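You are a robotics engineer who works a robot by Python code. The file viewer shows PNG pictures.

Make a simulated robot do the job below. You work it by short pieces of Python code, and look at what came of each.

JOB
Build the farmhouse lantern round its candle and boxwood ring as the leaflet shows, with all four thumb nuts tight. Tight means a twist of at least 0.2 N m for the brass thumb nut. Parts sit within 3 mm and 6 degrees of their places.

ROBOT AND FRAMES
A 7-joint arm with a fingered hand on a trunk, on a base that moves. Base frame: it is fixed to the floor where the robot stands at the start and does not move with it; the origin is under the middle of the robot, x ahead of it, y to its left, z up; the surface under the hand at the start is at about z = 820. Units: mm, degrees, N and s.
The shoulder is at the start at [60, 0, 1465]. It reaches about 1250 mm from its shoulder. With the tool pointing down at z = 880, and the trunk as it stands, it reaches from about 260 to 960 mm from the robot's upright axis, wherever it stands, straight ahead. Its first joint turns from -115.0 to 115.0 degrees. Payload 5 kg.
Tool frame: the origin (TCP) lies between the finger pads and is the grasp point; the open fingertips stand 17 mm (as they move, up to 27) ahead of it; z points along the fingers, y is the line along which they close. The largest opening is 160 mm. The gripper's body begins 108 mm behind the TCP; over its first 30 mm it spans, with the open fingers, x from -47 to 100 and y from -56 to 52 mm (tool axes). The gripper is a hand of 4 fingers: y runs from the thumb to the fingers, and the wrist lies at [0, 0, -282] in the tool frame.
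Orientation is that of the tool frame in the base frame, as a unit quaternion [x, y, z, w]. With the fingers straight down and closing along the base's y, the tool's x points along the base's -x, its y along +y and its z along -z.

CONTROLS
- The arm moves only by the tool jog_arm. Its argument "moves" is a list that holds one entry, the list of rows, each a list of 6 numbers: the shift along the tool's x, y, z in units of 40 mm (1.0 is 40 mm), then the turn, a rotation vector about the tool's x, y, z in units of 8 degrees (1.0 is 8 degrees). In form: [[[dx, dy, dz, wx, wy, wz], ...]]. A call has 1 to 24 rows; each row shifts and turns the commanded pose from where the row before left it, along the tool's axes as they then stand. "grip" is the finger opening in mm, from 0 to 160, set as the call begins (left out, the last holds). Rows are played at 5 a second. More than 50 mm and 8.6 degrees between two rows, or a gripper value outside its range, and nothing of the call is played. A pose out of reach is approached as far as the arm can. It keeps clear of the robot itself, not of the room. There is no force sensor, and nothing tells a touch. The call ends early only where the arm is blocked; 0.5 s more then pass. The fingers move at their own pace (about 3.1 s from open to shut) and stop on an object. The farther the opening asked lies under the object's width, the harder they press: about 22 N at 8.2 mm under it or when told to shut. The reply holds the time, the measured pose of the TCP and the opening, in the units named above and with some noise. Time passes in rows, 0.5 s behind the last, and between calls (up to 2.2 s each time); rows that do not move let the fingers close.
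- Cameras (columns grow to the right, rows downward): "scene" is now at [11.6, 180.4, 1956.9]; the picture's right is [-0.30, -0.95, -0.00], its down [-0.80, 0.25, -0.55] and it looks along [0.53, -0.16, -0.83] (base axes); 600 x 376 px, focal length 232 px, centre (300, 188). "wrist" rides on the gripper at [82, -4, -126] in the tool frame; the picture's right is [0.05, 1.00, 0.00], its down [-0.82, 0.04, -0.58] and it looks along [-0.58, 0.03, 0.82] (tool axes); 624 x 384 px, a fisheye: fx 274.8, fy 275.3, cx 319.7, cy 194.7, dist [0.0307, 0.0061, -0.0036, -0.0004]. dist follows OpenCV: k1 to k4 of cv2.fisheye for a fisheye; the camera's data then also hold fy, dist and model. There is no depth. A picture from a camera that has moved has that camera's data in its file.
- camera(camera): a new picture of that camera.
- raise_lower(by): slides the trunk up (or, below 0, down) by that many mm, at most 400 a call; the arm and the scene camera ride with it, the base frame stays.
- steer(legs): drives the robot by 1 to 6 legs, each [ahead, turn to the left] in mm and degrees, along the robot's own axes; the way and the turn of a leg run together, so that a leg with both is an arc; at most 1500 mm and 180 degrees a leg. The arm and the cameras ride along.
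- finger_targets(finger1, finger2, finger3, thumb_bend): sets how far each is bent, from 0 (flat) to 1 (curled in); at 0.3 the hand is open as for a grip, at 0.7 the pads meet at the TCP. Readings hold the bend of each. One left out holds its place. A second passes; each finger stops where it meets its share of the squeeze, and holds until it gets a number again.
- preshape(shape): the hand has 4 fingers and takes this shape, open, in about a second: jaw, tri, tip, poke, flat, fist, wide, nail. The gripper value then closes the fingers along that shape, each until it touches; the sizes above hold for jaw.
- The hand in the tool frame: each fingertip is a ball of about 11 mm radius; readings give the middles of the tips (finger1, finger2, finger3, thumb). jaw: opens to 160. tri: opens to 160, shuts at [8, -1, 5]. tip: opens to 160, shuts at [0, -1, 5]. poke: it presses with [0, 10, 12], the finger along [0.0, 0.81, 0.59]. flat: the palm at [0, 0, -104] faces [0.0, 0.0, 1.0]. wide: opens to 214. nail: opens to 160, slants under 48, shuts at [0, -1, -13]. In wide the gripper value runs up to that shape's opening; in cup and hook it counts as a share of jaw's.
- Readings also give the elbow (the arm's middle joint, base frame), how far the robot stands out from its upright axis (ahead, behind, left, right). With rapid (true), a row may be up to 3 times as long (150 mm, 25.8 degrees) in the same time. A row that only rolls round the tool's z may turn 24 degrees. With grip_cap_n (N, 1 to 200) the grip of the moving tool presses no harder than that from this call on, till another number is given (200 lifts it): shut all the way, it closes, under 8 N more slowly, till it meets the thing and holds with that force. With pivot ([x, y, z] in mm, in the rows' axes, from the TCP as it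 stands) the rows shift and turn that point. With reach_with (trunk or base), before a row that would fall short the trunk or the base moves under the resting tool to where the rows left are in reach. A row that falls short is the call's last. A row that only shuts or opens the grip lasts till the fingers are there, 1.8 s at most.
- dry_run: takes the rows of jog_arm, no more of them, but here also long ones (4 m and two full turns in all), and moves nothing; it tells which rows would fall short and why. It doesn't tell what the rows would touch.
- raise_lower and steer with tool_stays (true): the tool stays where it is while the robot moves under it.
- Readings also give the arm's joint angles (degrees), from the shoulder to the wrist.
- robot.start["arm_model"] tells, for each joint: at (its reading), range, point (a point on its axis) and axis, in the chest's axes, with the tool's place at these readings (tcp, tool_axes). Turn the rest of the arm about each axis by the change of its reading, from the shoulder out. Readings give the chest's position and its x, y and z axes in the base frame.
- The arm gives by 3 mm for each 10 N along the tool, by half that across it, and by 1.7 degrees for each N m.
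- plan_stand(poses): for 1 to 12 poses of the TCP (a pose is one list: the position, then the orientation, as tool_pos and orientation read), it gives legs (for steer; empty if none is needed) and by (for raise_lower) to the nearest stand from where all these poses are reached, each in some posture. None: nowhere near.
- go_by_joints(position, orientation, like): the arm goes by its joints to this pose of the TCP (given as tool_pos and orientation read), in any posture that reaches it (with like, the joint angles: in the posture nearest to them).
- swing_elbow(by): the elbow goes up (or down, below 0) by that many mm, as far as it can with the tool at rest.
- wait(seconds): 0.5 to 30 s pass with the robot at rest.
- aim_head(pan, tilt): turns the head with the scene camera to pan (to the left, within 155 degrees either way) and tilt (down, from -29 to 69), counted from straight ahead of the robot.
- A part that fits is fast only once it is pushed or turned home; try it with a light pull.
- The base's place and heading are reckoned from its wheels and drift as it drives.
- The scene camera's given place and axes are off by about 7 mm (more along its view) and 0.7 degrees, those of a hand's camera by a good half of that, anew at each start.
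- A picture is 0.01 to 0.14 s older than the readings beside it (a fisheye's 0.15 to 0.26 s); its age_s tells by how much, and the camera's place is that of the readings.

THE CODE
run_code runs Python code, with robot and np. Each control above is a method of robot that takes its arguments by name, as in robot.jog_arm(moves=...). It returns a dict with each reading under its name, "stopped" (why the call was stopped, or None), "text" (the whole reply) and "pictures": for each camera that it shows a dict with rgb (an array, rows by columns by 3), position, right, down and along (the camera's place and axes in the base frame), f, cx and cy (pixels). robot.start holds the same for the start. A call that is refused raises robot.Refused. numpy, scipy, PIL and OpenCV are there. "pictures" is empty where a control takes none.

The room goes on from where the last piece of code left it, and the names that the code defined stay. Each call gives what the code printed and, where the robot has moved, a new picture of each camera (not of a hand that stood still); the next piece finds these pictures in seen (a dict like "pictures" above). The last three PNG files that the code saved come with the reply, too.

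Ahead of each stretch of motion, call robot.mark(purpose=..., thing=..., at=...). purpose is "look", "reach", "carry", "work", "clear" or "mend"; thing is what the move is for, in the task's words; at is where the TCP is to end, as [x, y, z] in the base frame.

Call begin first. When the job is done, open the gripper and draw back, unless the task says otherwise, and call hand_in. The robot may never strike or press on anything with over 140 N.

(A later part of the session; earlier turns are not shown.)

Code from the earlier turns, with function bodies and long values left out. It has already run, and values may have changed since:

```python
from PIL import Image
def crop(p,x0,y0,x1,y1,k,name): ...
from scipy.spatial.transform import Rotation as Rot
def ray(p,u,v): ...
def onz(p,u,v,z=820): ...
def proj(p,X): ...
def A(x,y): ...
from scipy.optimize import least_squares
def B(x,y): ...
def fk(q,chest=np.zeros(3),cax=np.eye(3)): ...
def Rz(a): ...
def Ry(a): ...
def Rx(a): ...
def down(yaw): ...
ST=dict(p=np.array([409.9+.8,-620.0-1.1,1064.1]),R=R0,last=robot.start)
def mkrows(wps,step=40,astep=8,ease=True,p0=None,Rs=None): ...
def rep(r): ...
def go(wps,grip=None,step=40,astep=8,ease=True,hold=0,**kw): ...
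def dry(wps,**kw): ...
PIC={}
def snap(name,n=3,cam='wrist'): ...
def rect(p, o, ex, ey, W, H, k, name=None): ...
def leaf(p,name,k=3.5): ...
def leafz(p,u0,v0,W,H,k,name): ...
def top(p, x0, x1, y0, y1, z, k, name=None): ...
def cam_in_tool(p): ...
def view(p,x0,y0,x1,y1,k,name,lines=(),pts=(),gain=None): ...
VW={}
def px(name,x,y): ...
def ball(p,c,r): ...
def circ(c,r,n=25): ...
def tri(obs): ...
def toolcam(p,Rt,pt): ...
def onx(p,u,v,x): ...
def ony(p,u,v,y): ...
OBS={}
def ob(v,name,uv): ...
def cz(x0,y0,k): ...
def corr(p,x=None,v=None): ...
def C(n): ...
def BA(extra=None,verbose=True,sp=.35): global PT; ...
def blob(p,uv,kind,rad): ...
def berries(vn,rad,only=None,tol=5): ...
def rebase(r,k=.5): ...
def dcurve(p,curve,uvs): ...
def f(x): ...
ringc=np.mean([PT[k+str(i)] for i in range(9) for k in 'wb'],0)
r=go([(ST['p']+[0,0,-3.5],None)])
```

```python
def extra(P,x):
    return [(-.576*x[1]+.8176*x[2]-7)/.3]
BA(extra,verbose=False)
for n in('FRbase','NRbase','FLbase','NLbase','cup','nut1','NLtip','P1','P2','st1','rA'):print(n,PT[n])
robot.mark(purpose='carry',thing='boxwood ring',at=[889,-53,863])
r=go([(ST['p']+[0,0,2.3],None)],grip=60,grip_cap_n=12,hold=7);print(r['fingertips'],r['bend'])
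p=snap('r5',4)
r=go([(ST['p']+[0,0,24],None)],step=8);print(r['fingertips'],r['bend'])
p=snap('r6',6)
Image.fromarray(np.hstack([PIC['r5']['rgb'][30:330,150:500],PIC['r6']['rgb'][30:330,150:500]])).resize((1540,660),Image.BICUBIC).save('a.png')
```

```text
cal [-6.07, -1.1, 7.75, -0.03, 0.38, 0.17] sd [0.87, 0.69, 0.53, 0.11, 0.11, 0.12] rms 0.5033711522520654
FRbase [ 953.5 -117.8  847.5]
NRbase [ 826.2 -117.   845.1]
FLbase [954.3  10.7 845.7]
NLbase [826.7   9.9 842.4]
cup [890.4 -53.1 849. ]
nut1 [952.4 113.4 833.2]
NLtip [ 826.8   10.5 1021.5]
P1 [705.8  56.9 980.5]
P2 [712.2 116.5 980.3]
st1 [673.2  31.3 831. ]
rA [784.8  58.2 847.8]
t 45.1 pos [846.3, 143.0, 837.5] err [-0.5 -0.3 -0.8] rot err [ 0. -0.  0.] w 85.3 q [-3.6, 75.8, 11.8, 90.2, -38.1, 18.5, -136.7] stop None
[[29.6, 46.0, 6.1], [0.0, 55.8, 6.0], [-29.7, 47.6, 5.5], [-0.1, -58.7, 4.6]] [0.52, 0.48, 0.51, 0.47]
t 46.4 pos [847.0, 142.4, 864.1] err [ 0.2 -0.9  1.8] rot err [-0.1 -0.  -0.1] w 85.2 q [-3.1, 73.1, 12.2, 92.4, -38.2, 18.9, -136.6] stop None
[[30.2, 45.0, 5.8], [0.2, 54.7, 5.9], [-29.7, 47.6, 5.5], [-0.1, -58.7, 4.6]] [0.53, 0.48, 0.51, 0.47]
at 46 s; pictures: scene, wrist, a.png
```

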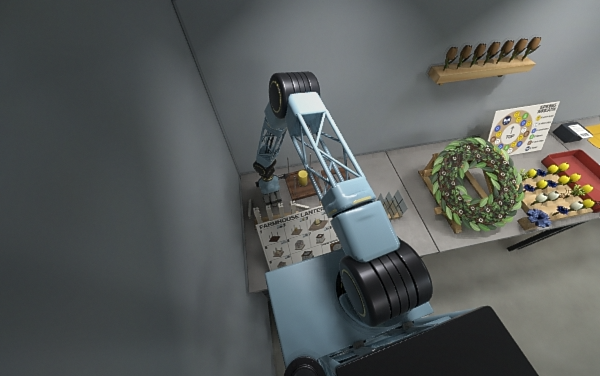

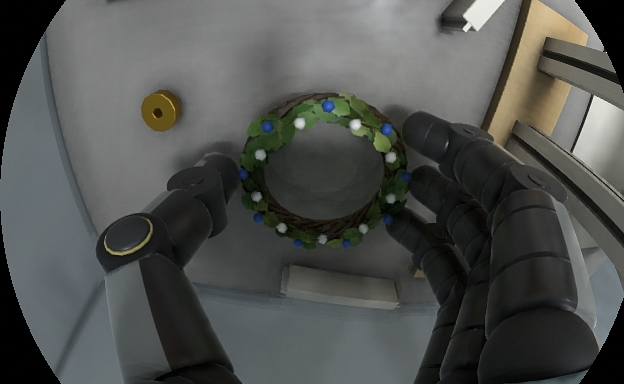

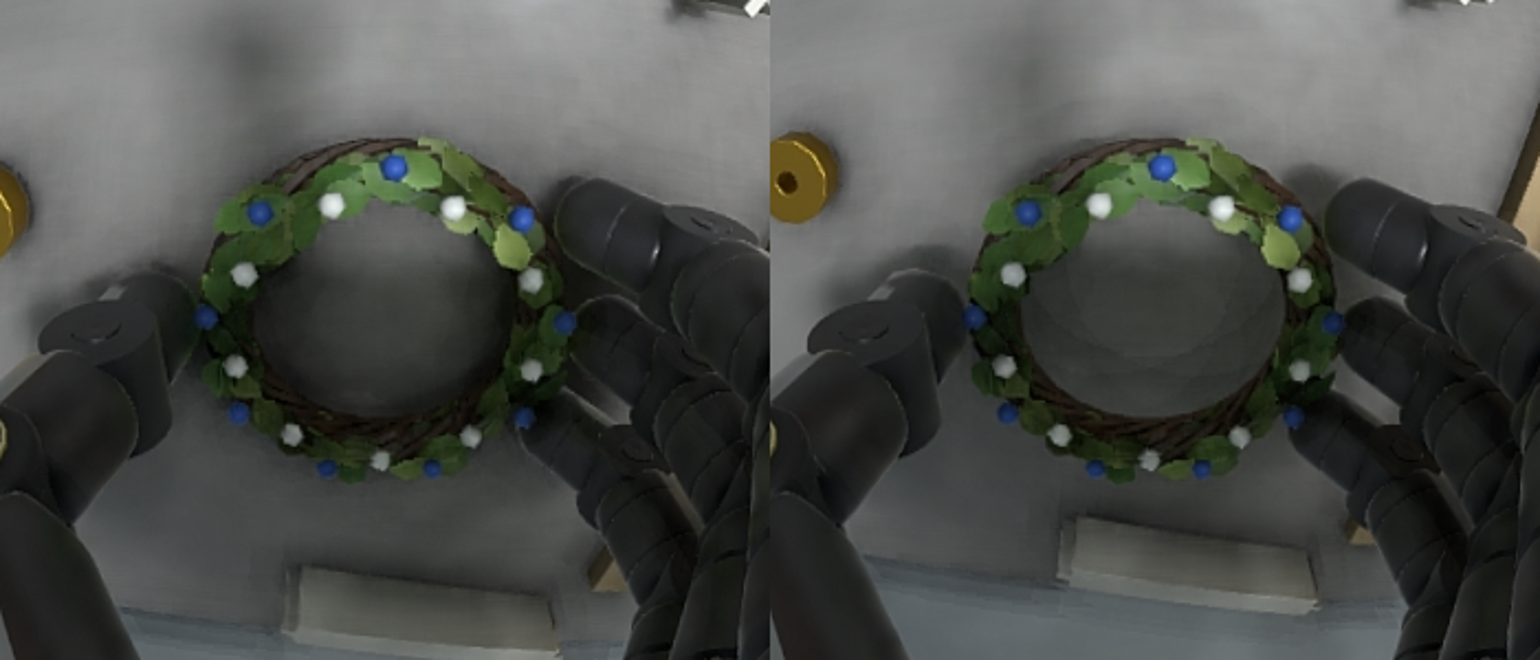

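```python
ns=[k+str(i) for i in range(9) for k in 'wb'];RB=np.array([PT[n] for n in ns]);RB0=RB-RB.mean(0)
def ringpose(vn,c0):
    p=C(vn);x=np.r_[c0,0,0,0]
    for it,rad in enumerate((9,7)):
        X=Rot.from_rotvec(x[3:],degrees=True).apply(RB0)+x[:3];uv0=proj(p,X)
        U=[(i,blob(p,uv0[i],ns[i][0],rad)) for i in range(18)];U=[(i,u) for i,u in U if u is not None and np.linalg.norm(u-uv0[i])<rad]
        ii=[i for i,u in U];uv=np.array([u for i,u in U])
        rr=least_squares(lambda x:(proj(p,Rot.from_rotvec(x[3:],degrees=True).apply(RB0[ii])+x[:3])-uv).ravel(),x,loss='soft_l1',f_scale=.5);x=rr.x
    return x,len(ii),np.sqrt(np.mean(rr.fun**2))
x,n,e=ringpose('r6',np.array(ST['last']['tool_pos'])+[1.5,1,1]);print(x,n,e,ST['last']['tool_pos'])
off=x[:3]-np.array(ST['last']['tool_pos']);print(off)
rebase(ST['last'])
tx,ty=890.3-off[0],-53.2-off[1]
r=go([([847,140,960],None),([855,105,1050],None),([875,10,1070],None),([tx,ty,1055],None),([tx,ty,965],None)]);rebase(r)
p=snap('r7',6)
x,n,e=ringpose('r7',np.array(r['tool_pos'])+off);print(x,n,e)
view(C('r7'),170,0,470,280,4.5,'a.png',lines=[circ([890.3,-53.2,933],25)],gain=.7)
```

```text
[850.2 142.3 863.9   0.6  -0.1   0.9] 18 0.1876215789313849 [847.0, 142.4, 864.1]
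[ 3.2 -0.1 -0.2]
t 49.7 pos [886.6, -54.2, 964.0] err [-0.5 -1.1 -1. ] rot err [0.  0.1 0.1] w 85.1 q [18.0, 64.7, 18.2, 94.6, -37.9, 27.2, -155.2] stop None
[889.8 -53.8 964.5   0.9   0.1   0.9] 16 0.25195919932699823
at 50 s; pictures: scene, wrist, a.png
```

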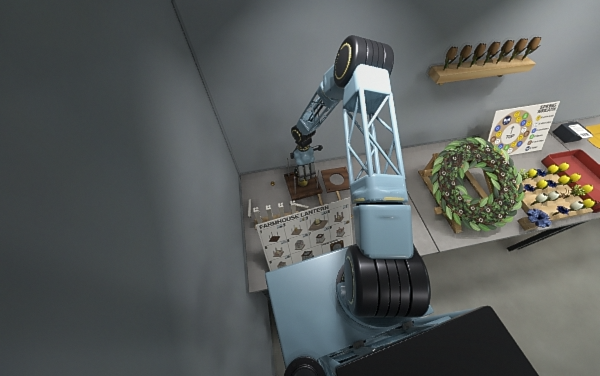

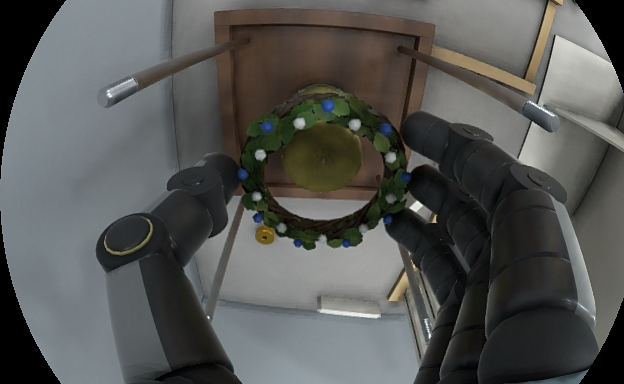

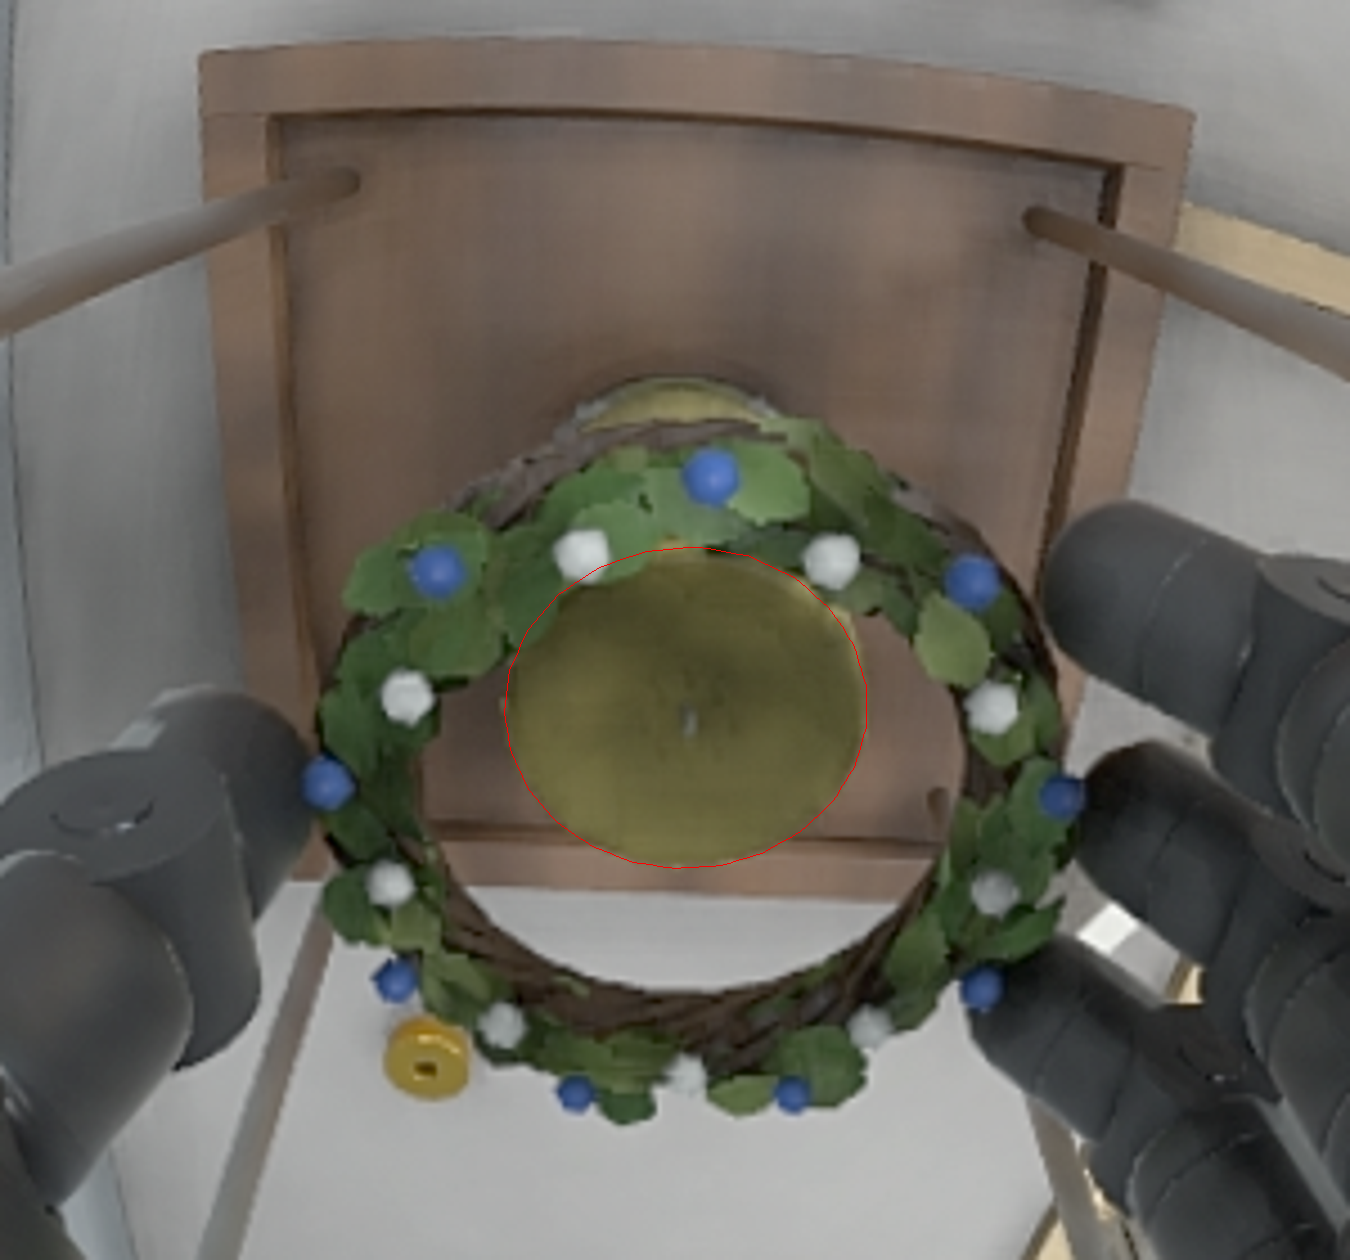

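```python
a=cz(170,0,4.5)
for n,q in dict(cFR=(200,55),cNR=(1195,114),nut1=(425,1068),FRbase=(343,182),NRbase=(1037,220),NLbase=(937,799)).items(): ob('r7',n,a(*q))
p0=ST['p'].copy()
r=go([([p0[0]+.3,p0[1]+.2,880],None)],step=30);
r=go([([p0[0]+.3+(887.1-r['tool_pos'][0])*.6,p0[1]+.2+(-53.3-r['tool_pos'][1])*.6,862.5],None)],step=9)
p=snap('r8',6)
x,n,e=ringpose('r8',np.array(r['tool_pos'])+off);print(x,n,e)
view(C('r8'),170,0,470,280,4.5,'a.png',gain=.7)
view(C('r7'),80,60,170,130,10,'b.png',gain=.8)
view(C('r7'),490,80,580,150,10,'c.png',gain=.8)
```

```text
t 50.9 pos [885.6, -53.2, 879.6] err [-1.5  0.2 -0.4] rot err [-0.1 -0.2  0.1] w 85.1 q [15.5, 72.8, 14.8, 89.4, -38.3, 23.1, -155.0] stop None
t 51.6 pos [888.6, -53.3, 862.8] err [0.6 0.2 0.3] rot err [-0.2 -0.1  0.1] w 85.1 q [15.2, 74.6, 14.6, 87.8, -38.6, 22.9, -154.9] stop None
[890.9 -53.9 863.8   0.4  -0.1   1. ] 13 0.553623852603416
at 52 s; pictures: scene, wrist, a.png, b.png, c.png
```

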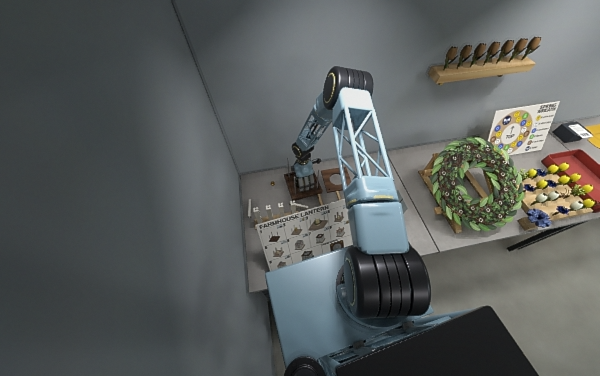

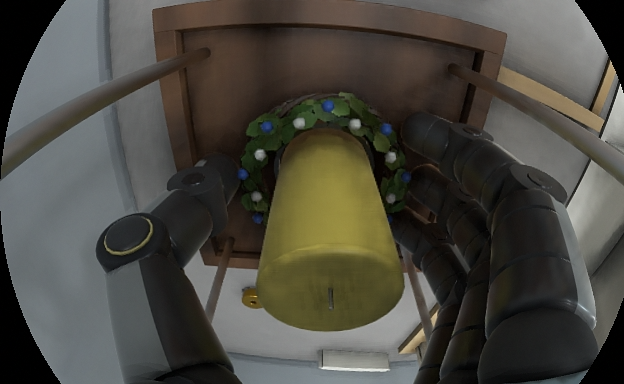

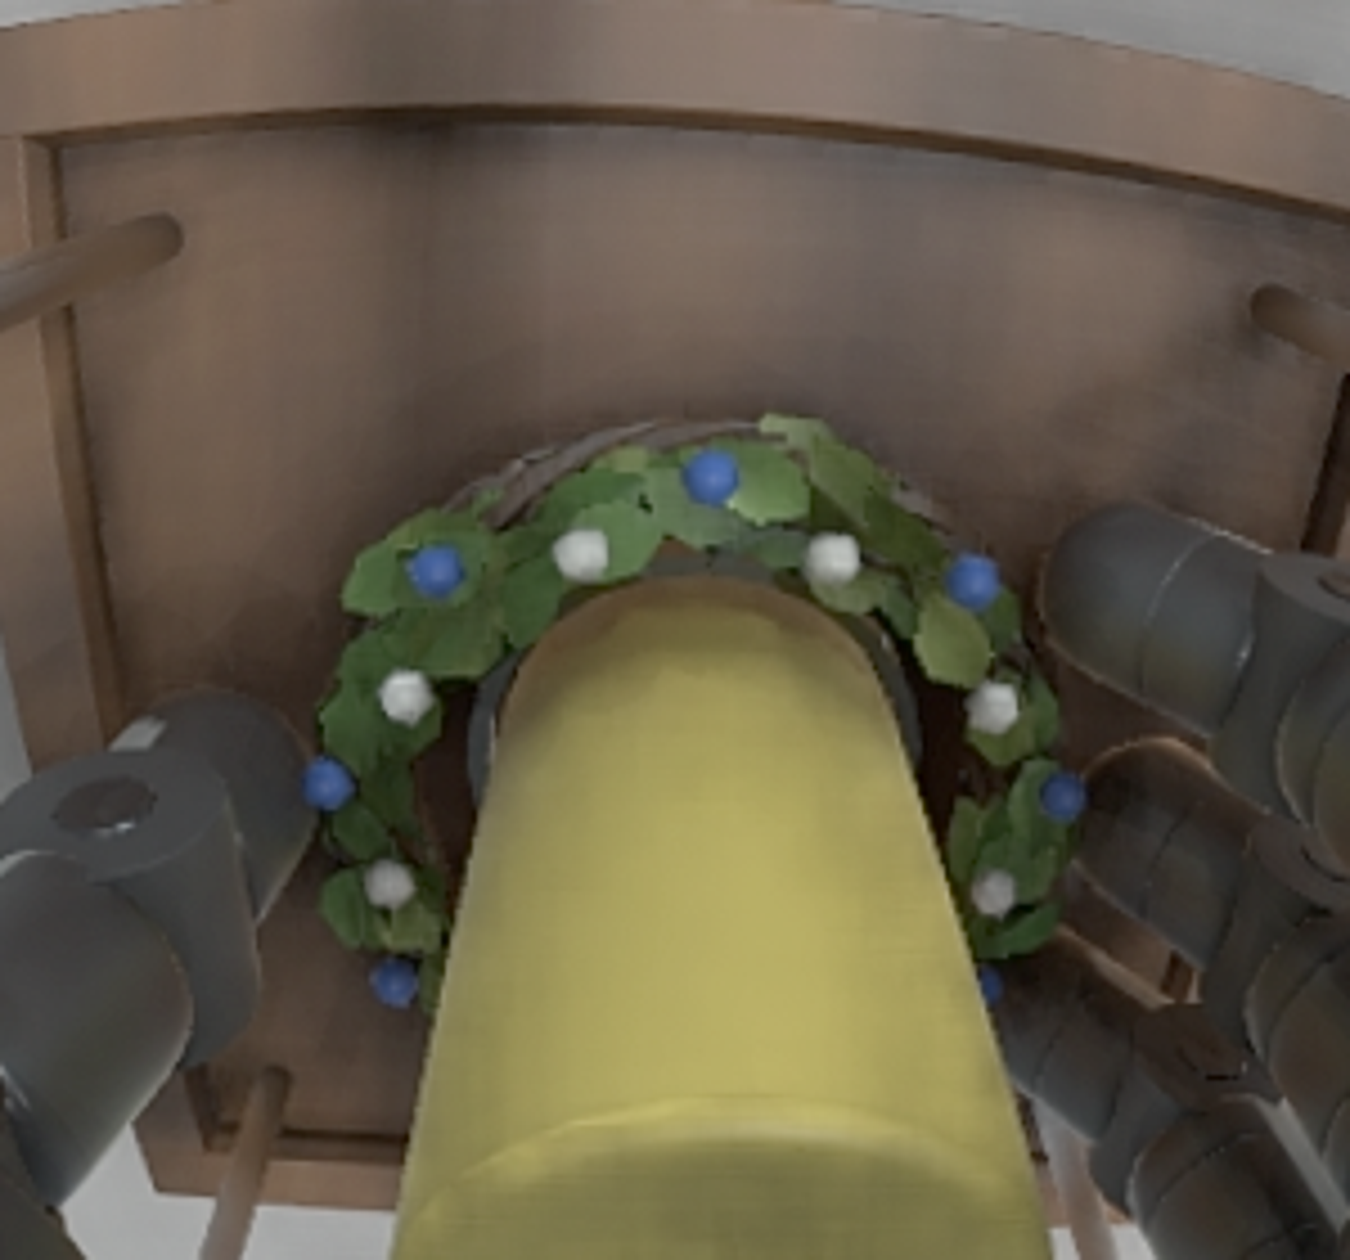

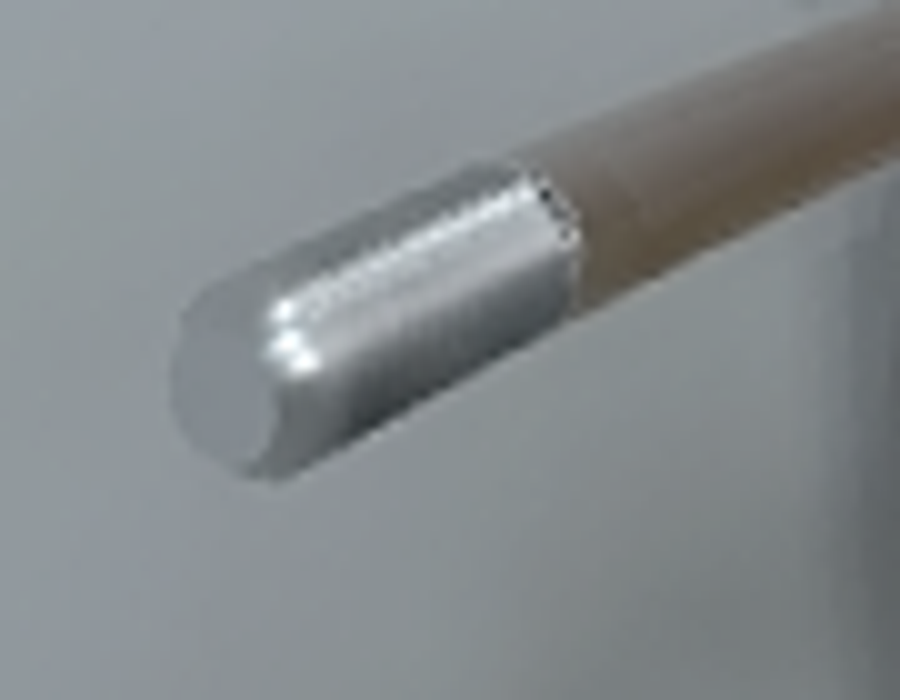

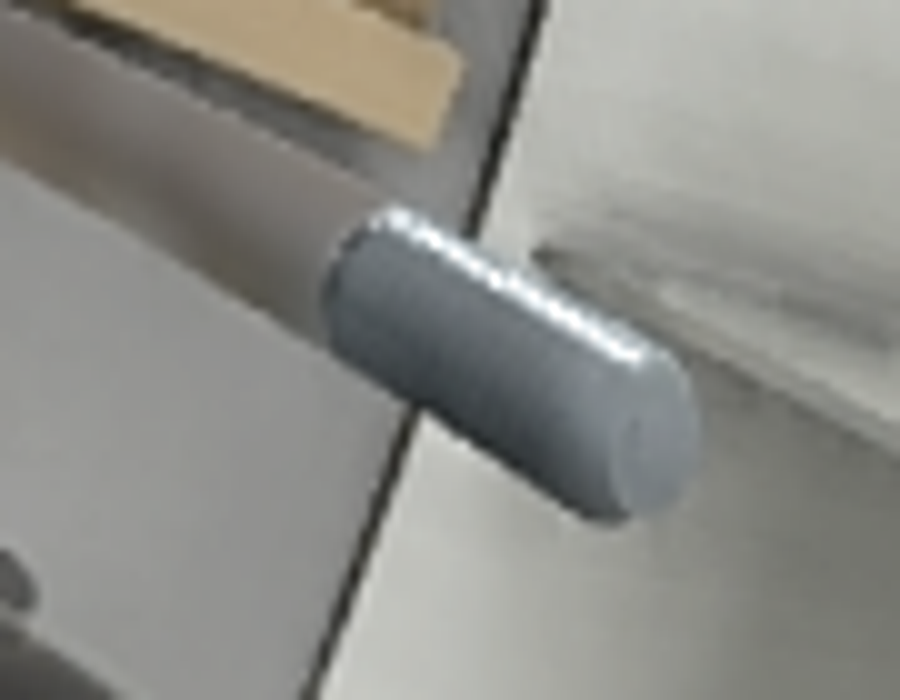

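```python
ob('r7','FRtip',px('b.png',220,388));ob('r7','NRtip',px('c.png',655,445))
a=cz(230,10,6.5);ob('o1','P3',a(1101,435));ob('o1','P4',a(1402,514))
BA(extra,verbose=False)
for n in('FRtip','NRtip','NLtip','FRbase','NRbase','FLbase','NLbase','cup','P1','P2'):print(n,PT[n])
P3=onz(C('o1'),*OBS['P3']['o1'],PT['P1'][2]);P4=onz(C('o1'),*OBS['P4']['o1'],PT['P1'][2]);print(P3,P4)
rebase(ST['last'])
robot.mark(purpose='clear',thing='boxwood ring',at=[888,-53,1060])
r=go([(ST['p']+[0,0,0],None)],grip=104,hold=2)
p=snap('r9',4)
x,n,e=ringpose('r9',np.array([890.5,-53.5,863]));print(x,n,e)
r=go([([887.5,-53,1060],None)])
robot.mark(purpose='reach',thing='corner post',at=[P4[0],P4[1],960])
r=go([([860,0,1072],None),([760,190,1050],down(84)),([P4[0]-1,P4[1]-4,1012],None)],grip=46);rebase(r)
p=snap('p1',6);print(r['fingertips'])
view(C('p1'),170,0,470,280,4.5,'a.png',pts=[P3,P4],gain=.9)
```

```text
cal [-5.61, -0.96, 7.85, 0.02, 0.35, 0.15] sd [0.82, 0.68, 0.52, 0.1, 0.1, 0.11] rms 0.526966524249323
FRtip [ 953.7 -117.9 1021. ]
NRtip [ 825.4 -117.8 1020.6]
NLtip [ 826.6   10.8 1021.9]
FRbase [ 953.6 -117.8  847.6]
NRbase [ 826.1 -117.3  845. ]
FLbase [954.2  10.6 845.6]
NLbase [826.8  10.5 845.1]
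cup [890.3 -53.3 849. ]
P1 [705.7  57.  980.8]
P2 [712.1 116.6 980.5]
[718.6 175.9 980.8] [724.8 235.9 980.8]
t 53.8 pos [888.7, -53.7, 863.0] err [ 0.4 -0.3  0.4] rot err [0. 0. 0.] w 104.2 q [15.3, 74.6, 14.7, 87.8, -38.6, 23.0, -155.0] stop None
[888.7 -53.7 864.    0.1  -0.    1.5] 13 0.31764506046229873
t 55.5 pos [886.2, -50.2, 1059.2] err [-1.3  2.8 -0.8] rot err [ 0.2 -0.3  0. ] w 102.5 q [20.2, 55.7, 21.5, 99.0, -34.7, 32.0, -157.4] stop None
t 58.4 pos [721.7, 232.6, 1011.5] err [-2.1  0.7 -0.5] rot err [ 0.1 -0.4 -0. ] w 46.4 q [-16.8, 53.0, 9.1, 115.5, -32.7, 13.6, -119.9] stop None
[[30.6, 33.1, 5.8], [0.0, 33.1, 5.4], [-30.2, 34.4, 6.0], [0.8, -36.5, 3.4]]
at 58 s; pictures: scene, wrist, a.png
```

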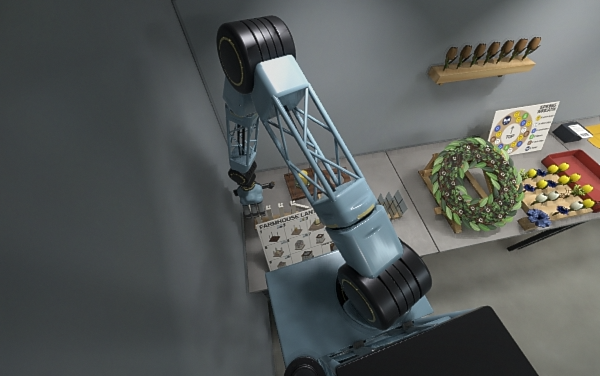

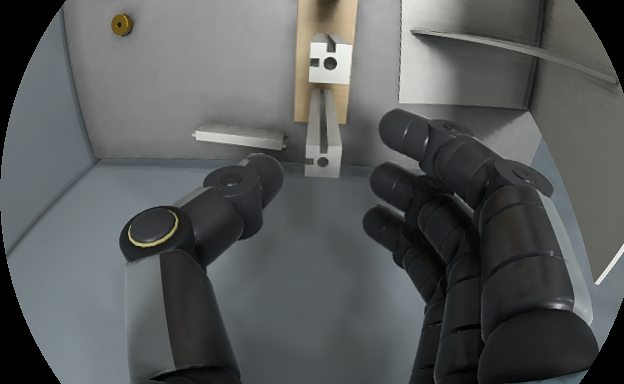

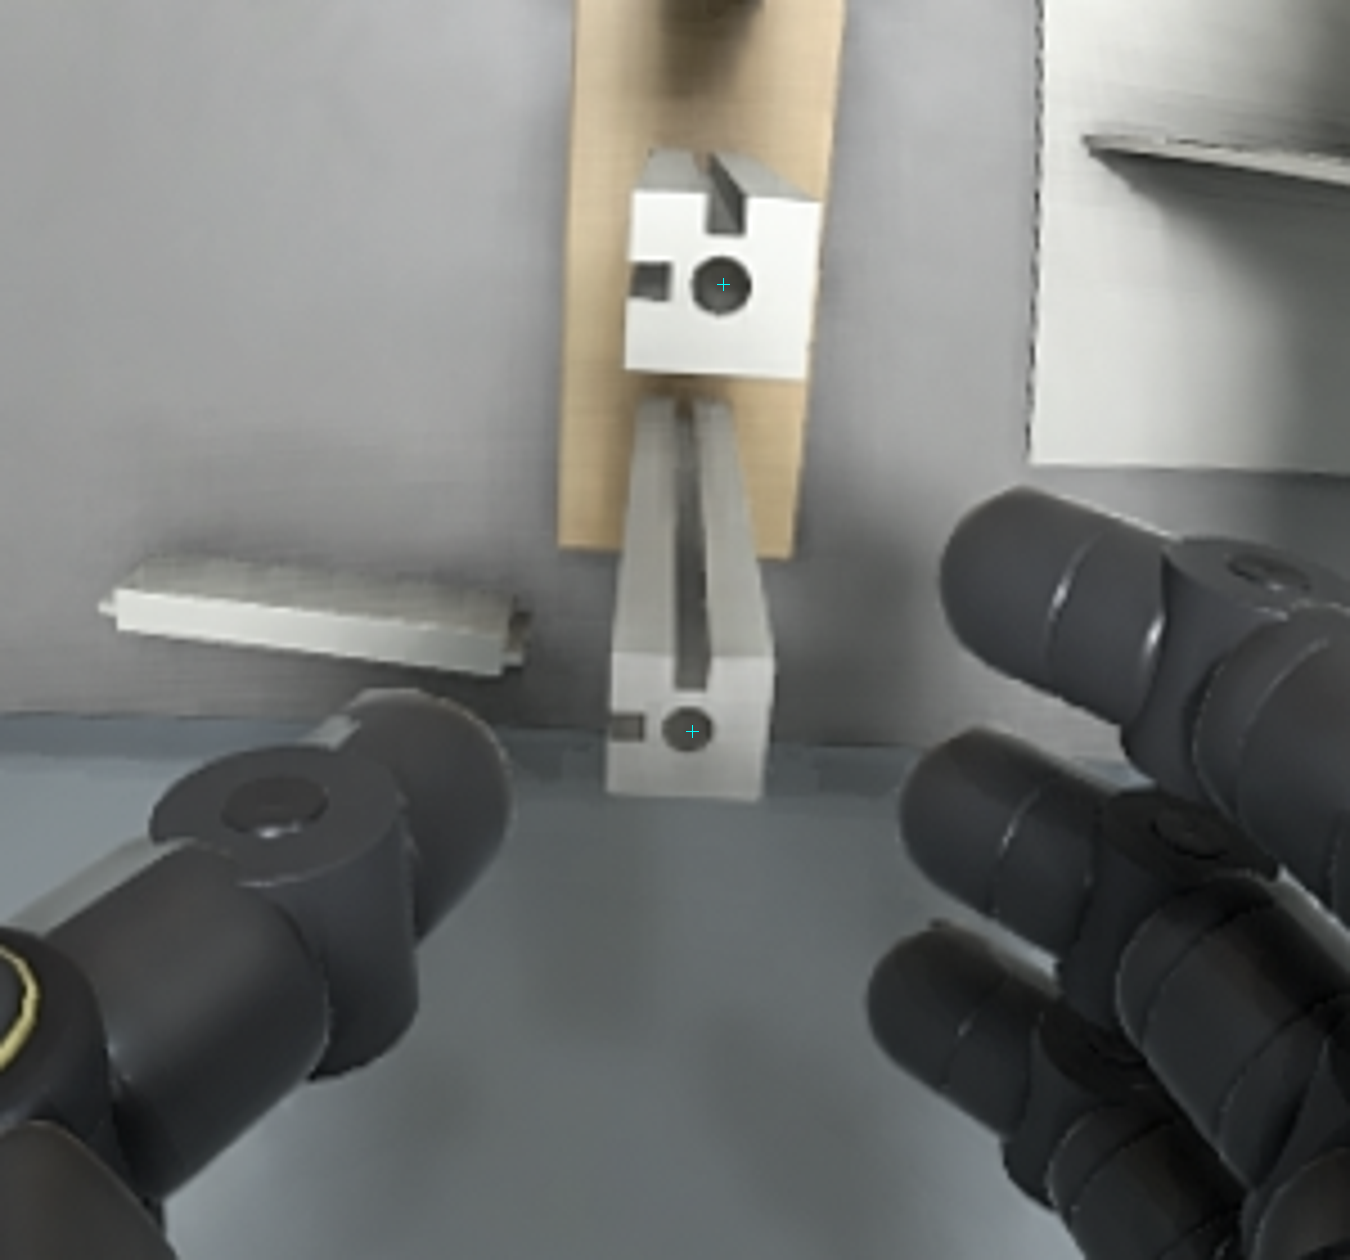

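```python
ob('p1','P3',px('a.png',721,285));ob('p1','P4',px('a.png',687,729));ob('p1','nut1',(120.3,24.8))
BA(extra,verbose=False);print(PT['P3'],PT['P4'])
p=C('p1');zt=980.7
def Z(name,pts,z,p=None):
    p=VW[name][0] if p is None else p
    return np.array([onz(p,*px(name,*q),z) for q in pts])
def quad(Q):
    E=np.roll(Q,-1,0)-Q;print('centre',Q.mean(0),'sides',np.linalg.norm(E,axis=1),'ang',(np.degrees(np.arctan2(E[:,1],E[:,0]))+45)%90-45)
quad(Z('a.png',[(634,190),(821,203),(805,379),(625,368)],zt,p))
quad(Z('a.png',[(613,653),(774,657),(761,799),(607,793)],zt,p))
H=Z('a.png',[(692,284),(751,287),(722,256),(720,315),(708,194),(746,197),(706,233),(745,235)],zt,p);print(np.linalg.norm(H[0]-H[1]),np.linalg.norm(H[2]-H[3]),np.linalg.norm(H[4]-H[5]),np.linalg.norm(H[4]-H[6]))
print('bottom',Z('a.png',[(641,399),(726,403)],830,p))
print('rail top',Z('a.png',[(117,590),(506,637),(500,675),(119,630),(99,607),(523,658)],848,p))
print('table edge',Z('a.png',[(0,713),(300,722),(560,735),(890,748)],820,p))
r=ST['last'];tc=toolcam(p,Rot.from_quat(r['orientation']),np.array(r['tool_pos']));print(tc['position'])
for n,q,x in [('th knuckle',(153,227),13),('th kn outer',(120,243),11),('th dist',(231,178),11),('f1 kn',(530,177),40),('f1 kn outer',(553,188),39),('f1 dist',(452,127),39)]:
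    print(n,onx(tc,*q,x))
```

```text
cal [-5.3, -0.67, 8.06, 0.09, 0.31, 0.15] sd [0.74, 0.59, 0.47, 0.09, 0.09, 0.1] rms 0.5253891566990833
[718.7 176.1 980.5] [725.5 238.  976.5]
centre [718.6 176.  980.7] sides [21.6 21.5 21.7 21.6] ang [-6.2 -5.9 -6.1 -6.4]
centre [725.2 235.5 980.7] sides [21.5 22.3 22.  21.9] ang [-4.3 -5.3 -5.4 -6.6]
6.939427590402087 7.148439494854278 4.380203938022985 4.641387889240459
bottom [[735.  224.6 830. ]
 [714.5 226.6 830. ]]
rail top [[872.6 256.3 848. ]
 [771.8 278.5 848. ]
 [774.6 289.  848. ]
 [875.1 267.5 848. ]
 [879.1 260.4 848. ]
 [768.2 284.6 848. ]]
table edge [[939.4 301.4 820. ]
 [840.8 313.  820. ]
 [764.7 322.3 820. ]
 [669.8 331.  820. ]]
[  77.1  -10.1 -119.5]
th knuckle [ 13.  -67.5 -53.2]
th kn outer [ 11.  -79.3 -61.2]
th dist [ 11.  -46.7 -15. ]
f1 kn [ 40.   68.1 -50.3]
f1 kn outer [ 39.   77.7 -54.9]
f1 dist [39.  54.7 -5.8]
at 58 s; pictures: none, as the robot has not moved
```

```python
del OBS['P4']['o1']
robot.mark(purpose='reach',thing='corner post',at=[723.3,235.6,961])
r=go([([723.6,235.5,990],down(84.3)),([723.6,235.5,961],None)],step=25);rebase(r)
p=snap('p2',4)
robot.mark(purpose='carry',thing='corner post',at=[826,11,975])
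r=go([(ST['p'],None)],grip=11,grip_cap_n=200,hold=7);print(r['fingertips'],r['bend'])
p=snap('p3',4)
r=go([(ST['p']+[0,0,50],None)],step=14);print(r['fingertips'],r['bend'])
p=snap('p4',6)
Image.fromarray(np.hstack([PIC[k]['rgb'][40:300,240:420] for k in('p2','p3','p4')])).resize((1620,780),Image.BICUBIC).save('a.png')
```

```text
t 59.6 pos [723.4, 237.0, 961.2] err [-0.2  1.5  0.2] rot err [ 0.1 -0.1  0.1] w 46.4 q [-18.7, 58.8, 7.0, 112.4, -34.0, 10.8, -118.6] stop None
t 62.2 pos [722.5, 236.0, 961.0] err [-1.  -0.2 -0.1] rot err [ 0.  -0.   0.1] w 13.4 q [-18.6, 58.7, 7.1, 112.4, -33.9, 10.8, -118.6] stop None
[[29.7, 12.4, 4.8], [0.2, 20.7, 6.8], [-30.1, 11.2, 5.6], [-0.4, -18.9, 2.9]] [0.7, 0.65, 0.7, 0.66]
t 63.7 pos [723.4, 233.9, 1011.4] err [-0.1 -2.3  0.3] rot err [ 0.  -0.   0.1] w 13.1 q [-16.2, 53.4, 9.9, 114.9, -33.8, 14.4, -119.3] stop None
[[30.0, 13.0, 5.2], [-0.2, 19.8, 6.4], [-29.9, 14.3, 5.4], [-0.2, -20.5, 4.3]] [0.69, 0.65, 0.69, 0.66]
at 64 s; pictures: scene, wrist, a.png
```

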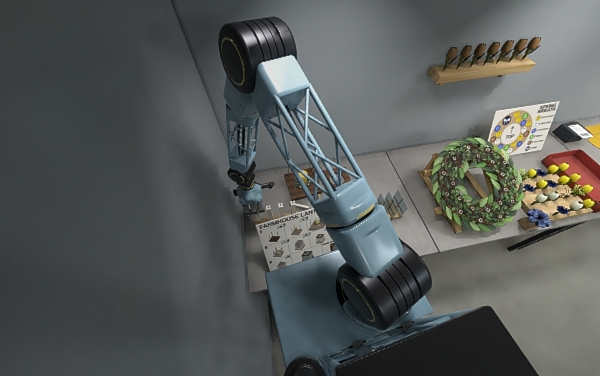

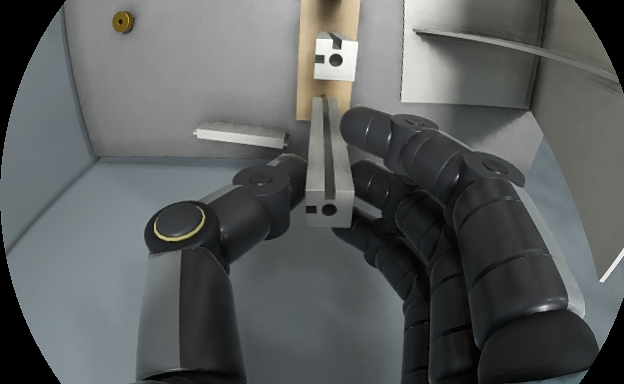

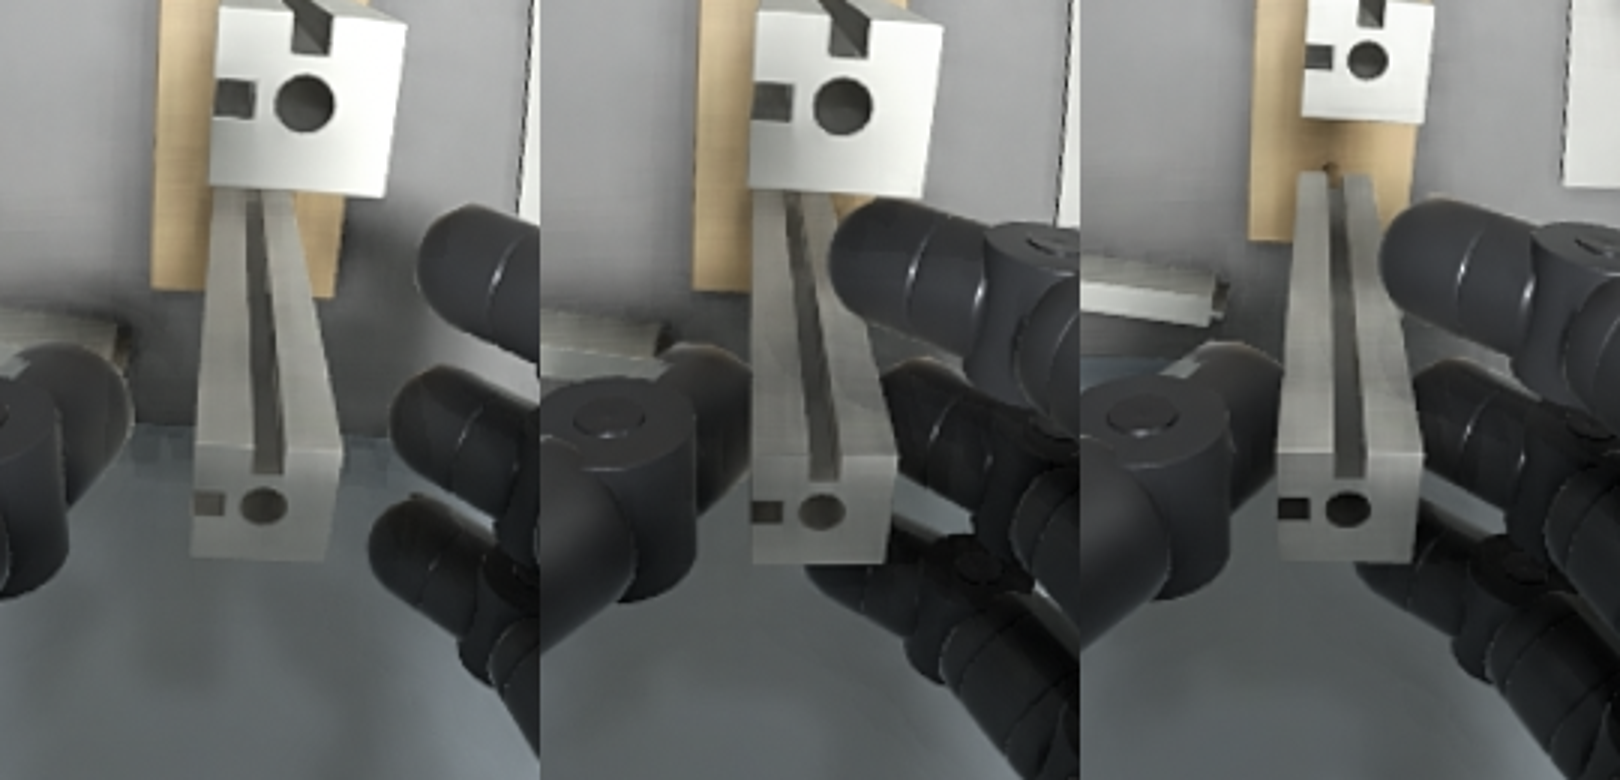

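```python
from scipy.ndimage import map_coordinates,gaussian_filter
def edgefit(p,model,x0,prior=None,rads=(4,2.5,1.5),step=3,thr=4,mask=None,verbose=True):
    # model(x)-> list of (A,B[,polarity]) 3D segments; polarity +1: brighter to the right of A->B in the picture
    G=gaussian_filter(p['rgb'].astype(float),(0.6,0.6,0));x=np.array(x0,float)
    for rad in rads:
        segs=model(x);S=[]
        for i,sg in enumerate(segs):
            a,b=np.array(sg[0]),np.array(sg[1]);pol=sg[2] if len(sg)>2 else 0
            L=np.linalg.norm(np.diff(proj(p,[a,b]),axis=0));n=max(1,int(L/step))
            for t in (np.arange(n)+.5)/n:
                u=proj(p,[a+(b-a)*t,a+(b-a)*(t+1e-3)]);d=u[1]-u[0];d/=np.linalg.norm(d);nn=np.array([-d[1],d[0]])
                if not(3<u[0][0]<620 and 3<u[0][1]<380):continue
                if mask is not None and mask[int(round(u[0][1])),int(round(u[0][0]))]:continue
                ss=np.arange(-rad-.5,rad+.51,.25)
                pr=np.mean([[map_coordinates(G[...,c],[u[0][1]+ss*nn[1]+o*d[1],u[0][0]+ss*nn[0]+o*d[0]],order=3,prefilter=False) for c in range(3)] for o in(-1,0,1)],0)
                g=(pr[:,4:]-pr[:,:-4]);sm=ss[2:-2]
                g=np.sqrt((g**2).mean(0)) if pol==0 else pol*g.mean(0)
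                j=np.argmax(g)
                if g[j]<thr or j==0 or j==len(g)-1:continue
                s_=sm[j]+.25*.5*(g[j-1]-g[j+1])/(g[j-1]-2*g[j]+g[j+1]-1e-9)
                S.append((i,t,u[0]+s_*nn,nn))
        I=np.array([q[0] for q in S]);Tt=np.array([q[1] for q in S])[:,None];U=np.array([q[2] for q in S]);N=np.array([q[3] for q in S])
        def f(x):
            sg=model(x);A_=np.array([q[0] for q in sg])[I];B_=np.array([q[1] for q in sg])[I]
            e=((proj(p,A_+(B_-A_)*Tt)-U)*N).sum(1)/.4
            return np.r_[e,prior(x)] if prior else e
        rr=least_squares(f,x,loss='soft_l1',f_scale=1);x=rr.x
    e=rr.fun[:len(S)]*.4
    sd=np.sqrt(np.diag(np.linalg.pinv(rr.jac.T@rr.jac)))
    if verbose:print('fit',np.round(x,2).tolist(),'sd',np.round(sd,2).tolist(),'n',len(S),'med',round(float(np.median(np.abs(e))),2))
    return x,[q[:2] for q in model(x)]
def T(n):
    # corrected camera in the tool frame (same for all pictures)
    q=dict(PIC[n]);R=np.array([[0.0502,-0.8167,-0.5749],[0.9988,0.0412,0.0287],[-0.0002,-0.5755,0.8177]])
    q['position']=np.array([81.7,-4.3,-126.0]);q['right'],q['down'],q['along']=R.T;return corr(q)
rebase(ST['last'],.3)
r=go([([723.6,235.3,1090],None),([740,200,1165],None),([795,85,1180],down(90)),([826,29,1164],None)]);rebase(r)
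p=snap('p5',8);print(r['fingertips'])
print(*cam_in_tool(dict(p,cp=np.array(r['tool_pos']),cR=Rot.from_quat(r['orientation']))))
view(C('p5'),220,20,420,250,6,'a.png',pts=[PT['NLtip'],PT['NLbase']],gain=.9)
```

```text
t 66.3 pos [825.0, 29.1, 1163.2] err [-1.   0.1 -0.8] rot err [0.1 0.1 0.1] w 13.0 q [15.9, 42.0, 23.8, 110.7, -29.1, 33.4, -152.9] stop None
[[30.0, 13.0, 5.2], [-0.2, 19.8, 6.4], [-29.9, 14.3, 5.4], [-0.2, -20.5, 4.3]]
[  81.6   -6.6 -126. ] [[ 0.1 -0.8 -0.6]
 [ 1.   0.   0. ]
 [-0.  -0.6  0.8]]
at 66 s; pictures: scene, wrist, a.png
```

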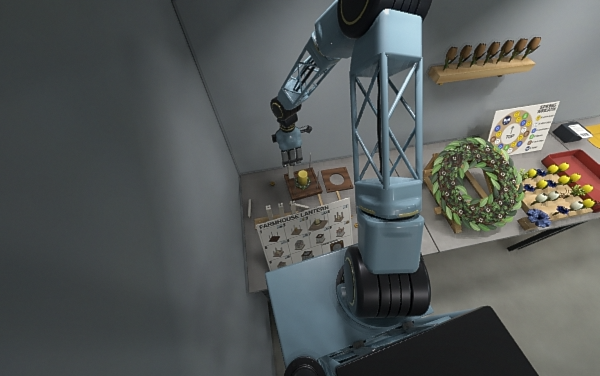

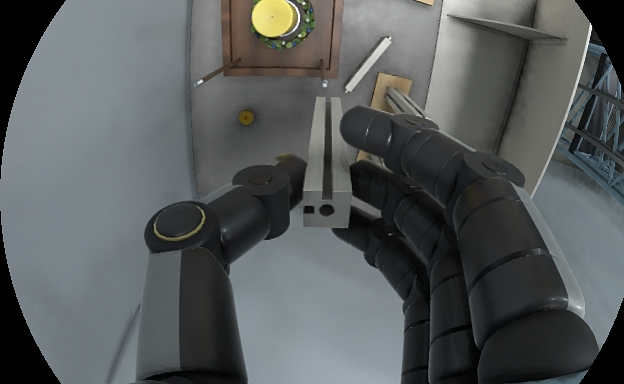

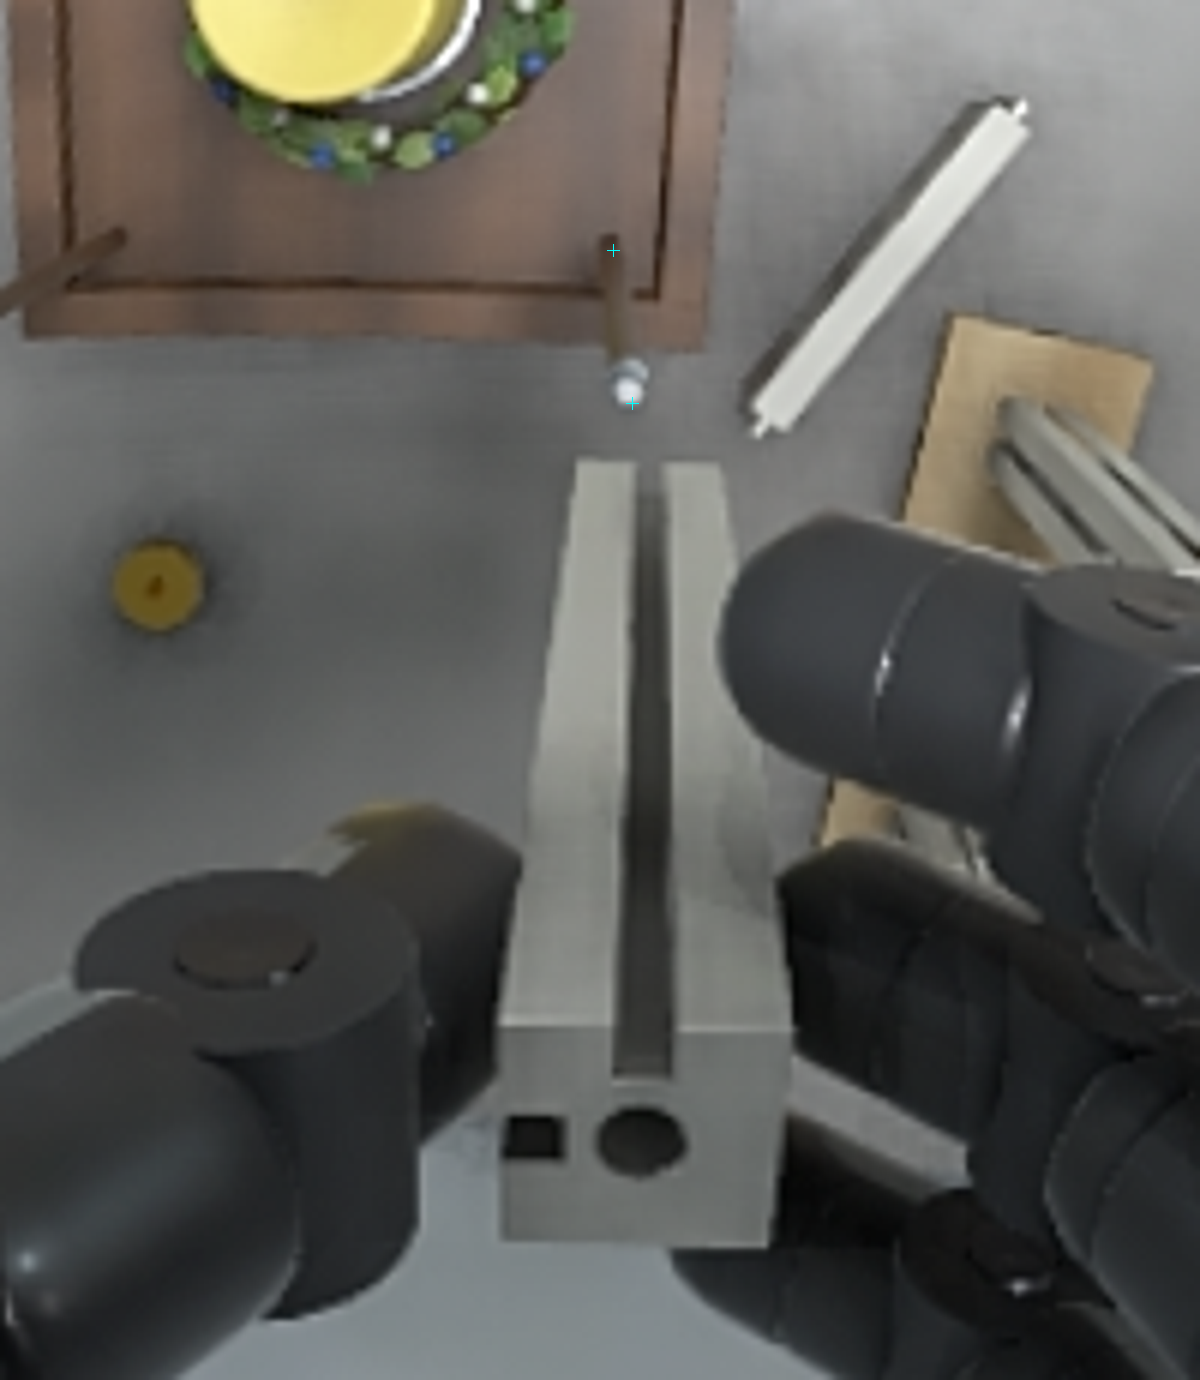

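```python
p=snap('p6',8);print(p['position'],PIC['p5']['position'])
r=robot.wait(seconds=0.5);rep(r)
p=snap('p7',8);print(p['position'])
def postmodel(c,R,w=11,L=150,g=2.25,parts='all'):
    # c: top centre; R: post frame (x towards camera, z down along post)
    P=lambda x,y,z:c+R.apply([x,y,z])
    S=[(P(w,-w,L),P(w,-3,L)),(P(w,3,L),P(w,w,L)),(P(w,-w,L-3),P(w,-w,L-110)),(P(w,w,L-3),P(w,w,L-25)),(P(w,w,2),P(w,w,18)),
       (P(w,-w+1,0),P(w,-3,0)),(P(w,3,0),P(w,w-1,0)),(P(-w,-w+1,0),P(-w,w-1,0)),(P(w-1,w,0),P(-w+1,w,0)),(P(w-1,-w,0),P(3,-w,0)),(P(-3,-w,0),P(-w+1,-w,0))]
    return S
def fitpost(n,x0=(0,-1,-19.5,0,0,0)):
    q=T(n)
    x,L=edgefit(q,lambda x:postmodel(x[:3],Rot.from_rotvec(x[3:6],degrees=True)),x0,prior=lambda x:np.array([(x[2]-x0[2])/1.]),rads=(5,3,1.5))
    Rp=Rot.from_rotvec(x[3:6],degrees=True);b=x[:3]+Rp.apply([0,0,150]);print('bottom in tool',b)
    view(q,270,70,390,240,8,'b.png',lines=L,gain=.9)
    return x,b
x,b=fitpost('p7')
view(C('p7'),180,0,420,130,6,'a.png',pts=[PT['NLtip'],PT['NLbase'],PT['FLbase'],PT['cNL'],PT['cFL'],PT['nut1'],PT['rA'],[954.4,10.3,1021.3]],gain=.9)
```

```text
[ 831.9  -52.7 1289.1] [ 831.9  -52.7 1289.1]
t 66.8 pos [825.1, 29.1, 1162.9] err [-0.4  0.1 -0.7] rot err [-0. -0.  0.] w 13.0 q [15.9, 42.0, 23.8, 110.7, -29.2, 33.3, -152.9] stop None
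[ 832.   -52.6 1288.9]
fit [-2.25, -1.61, -17.67, -1.83, 1.23, -1.36] sd [0.26, 0.07, 0.33, 0.07, 0.1, 0.34] n 67 med 0.12
bottom in tool [  1.    3.1 132.2]
at 67 s; pictures: scene, wrist, b.png, a.png
```

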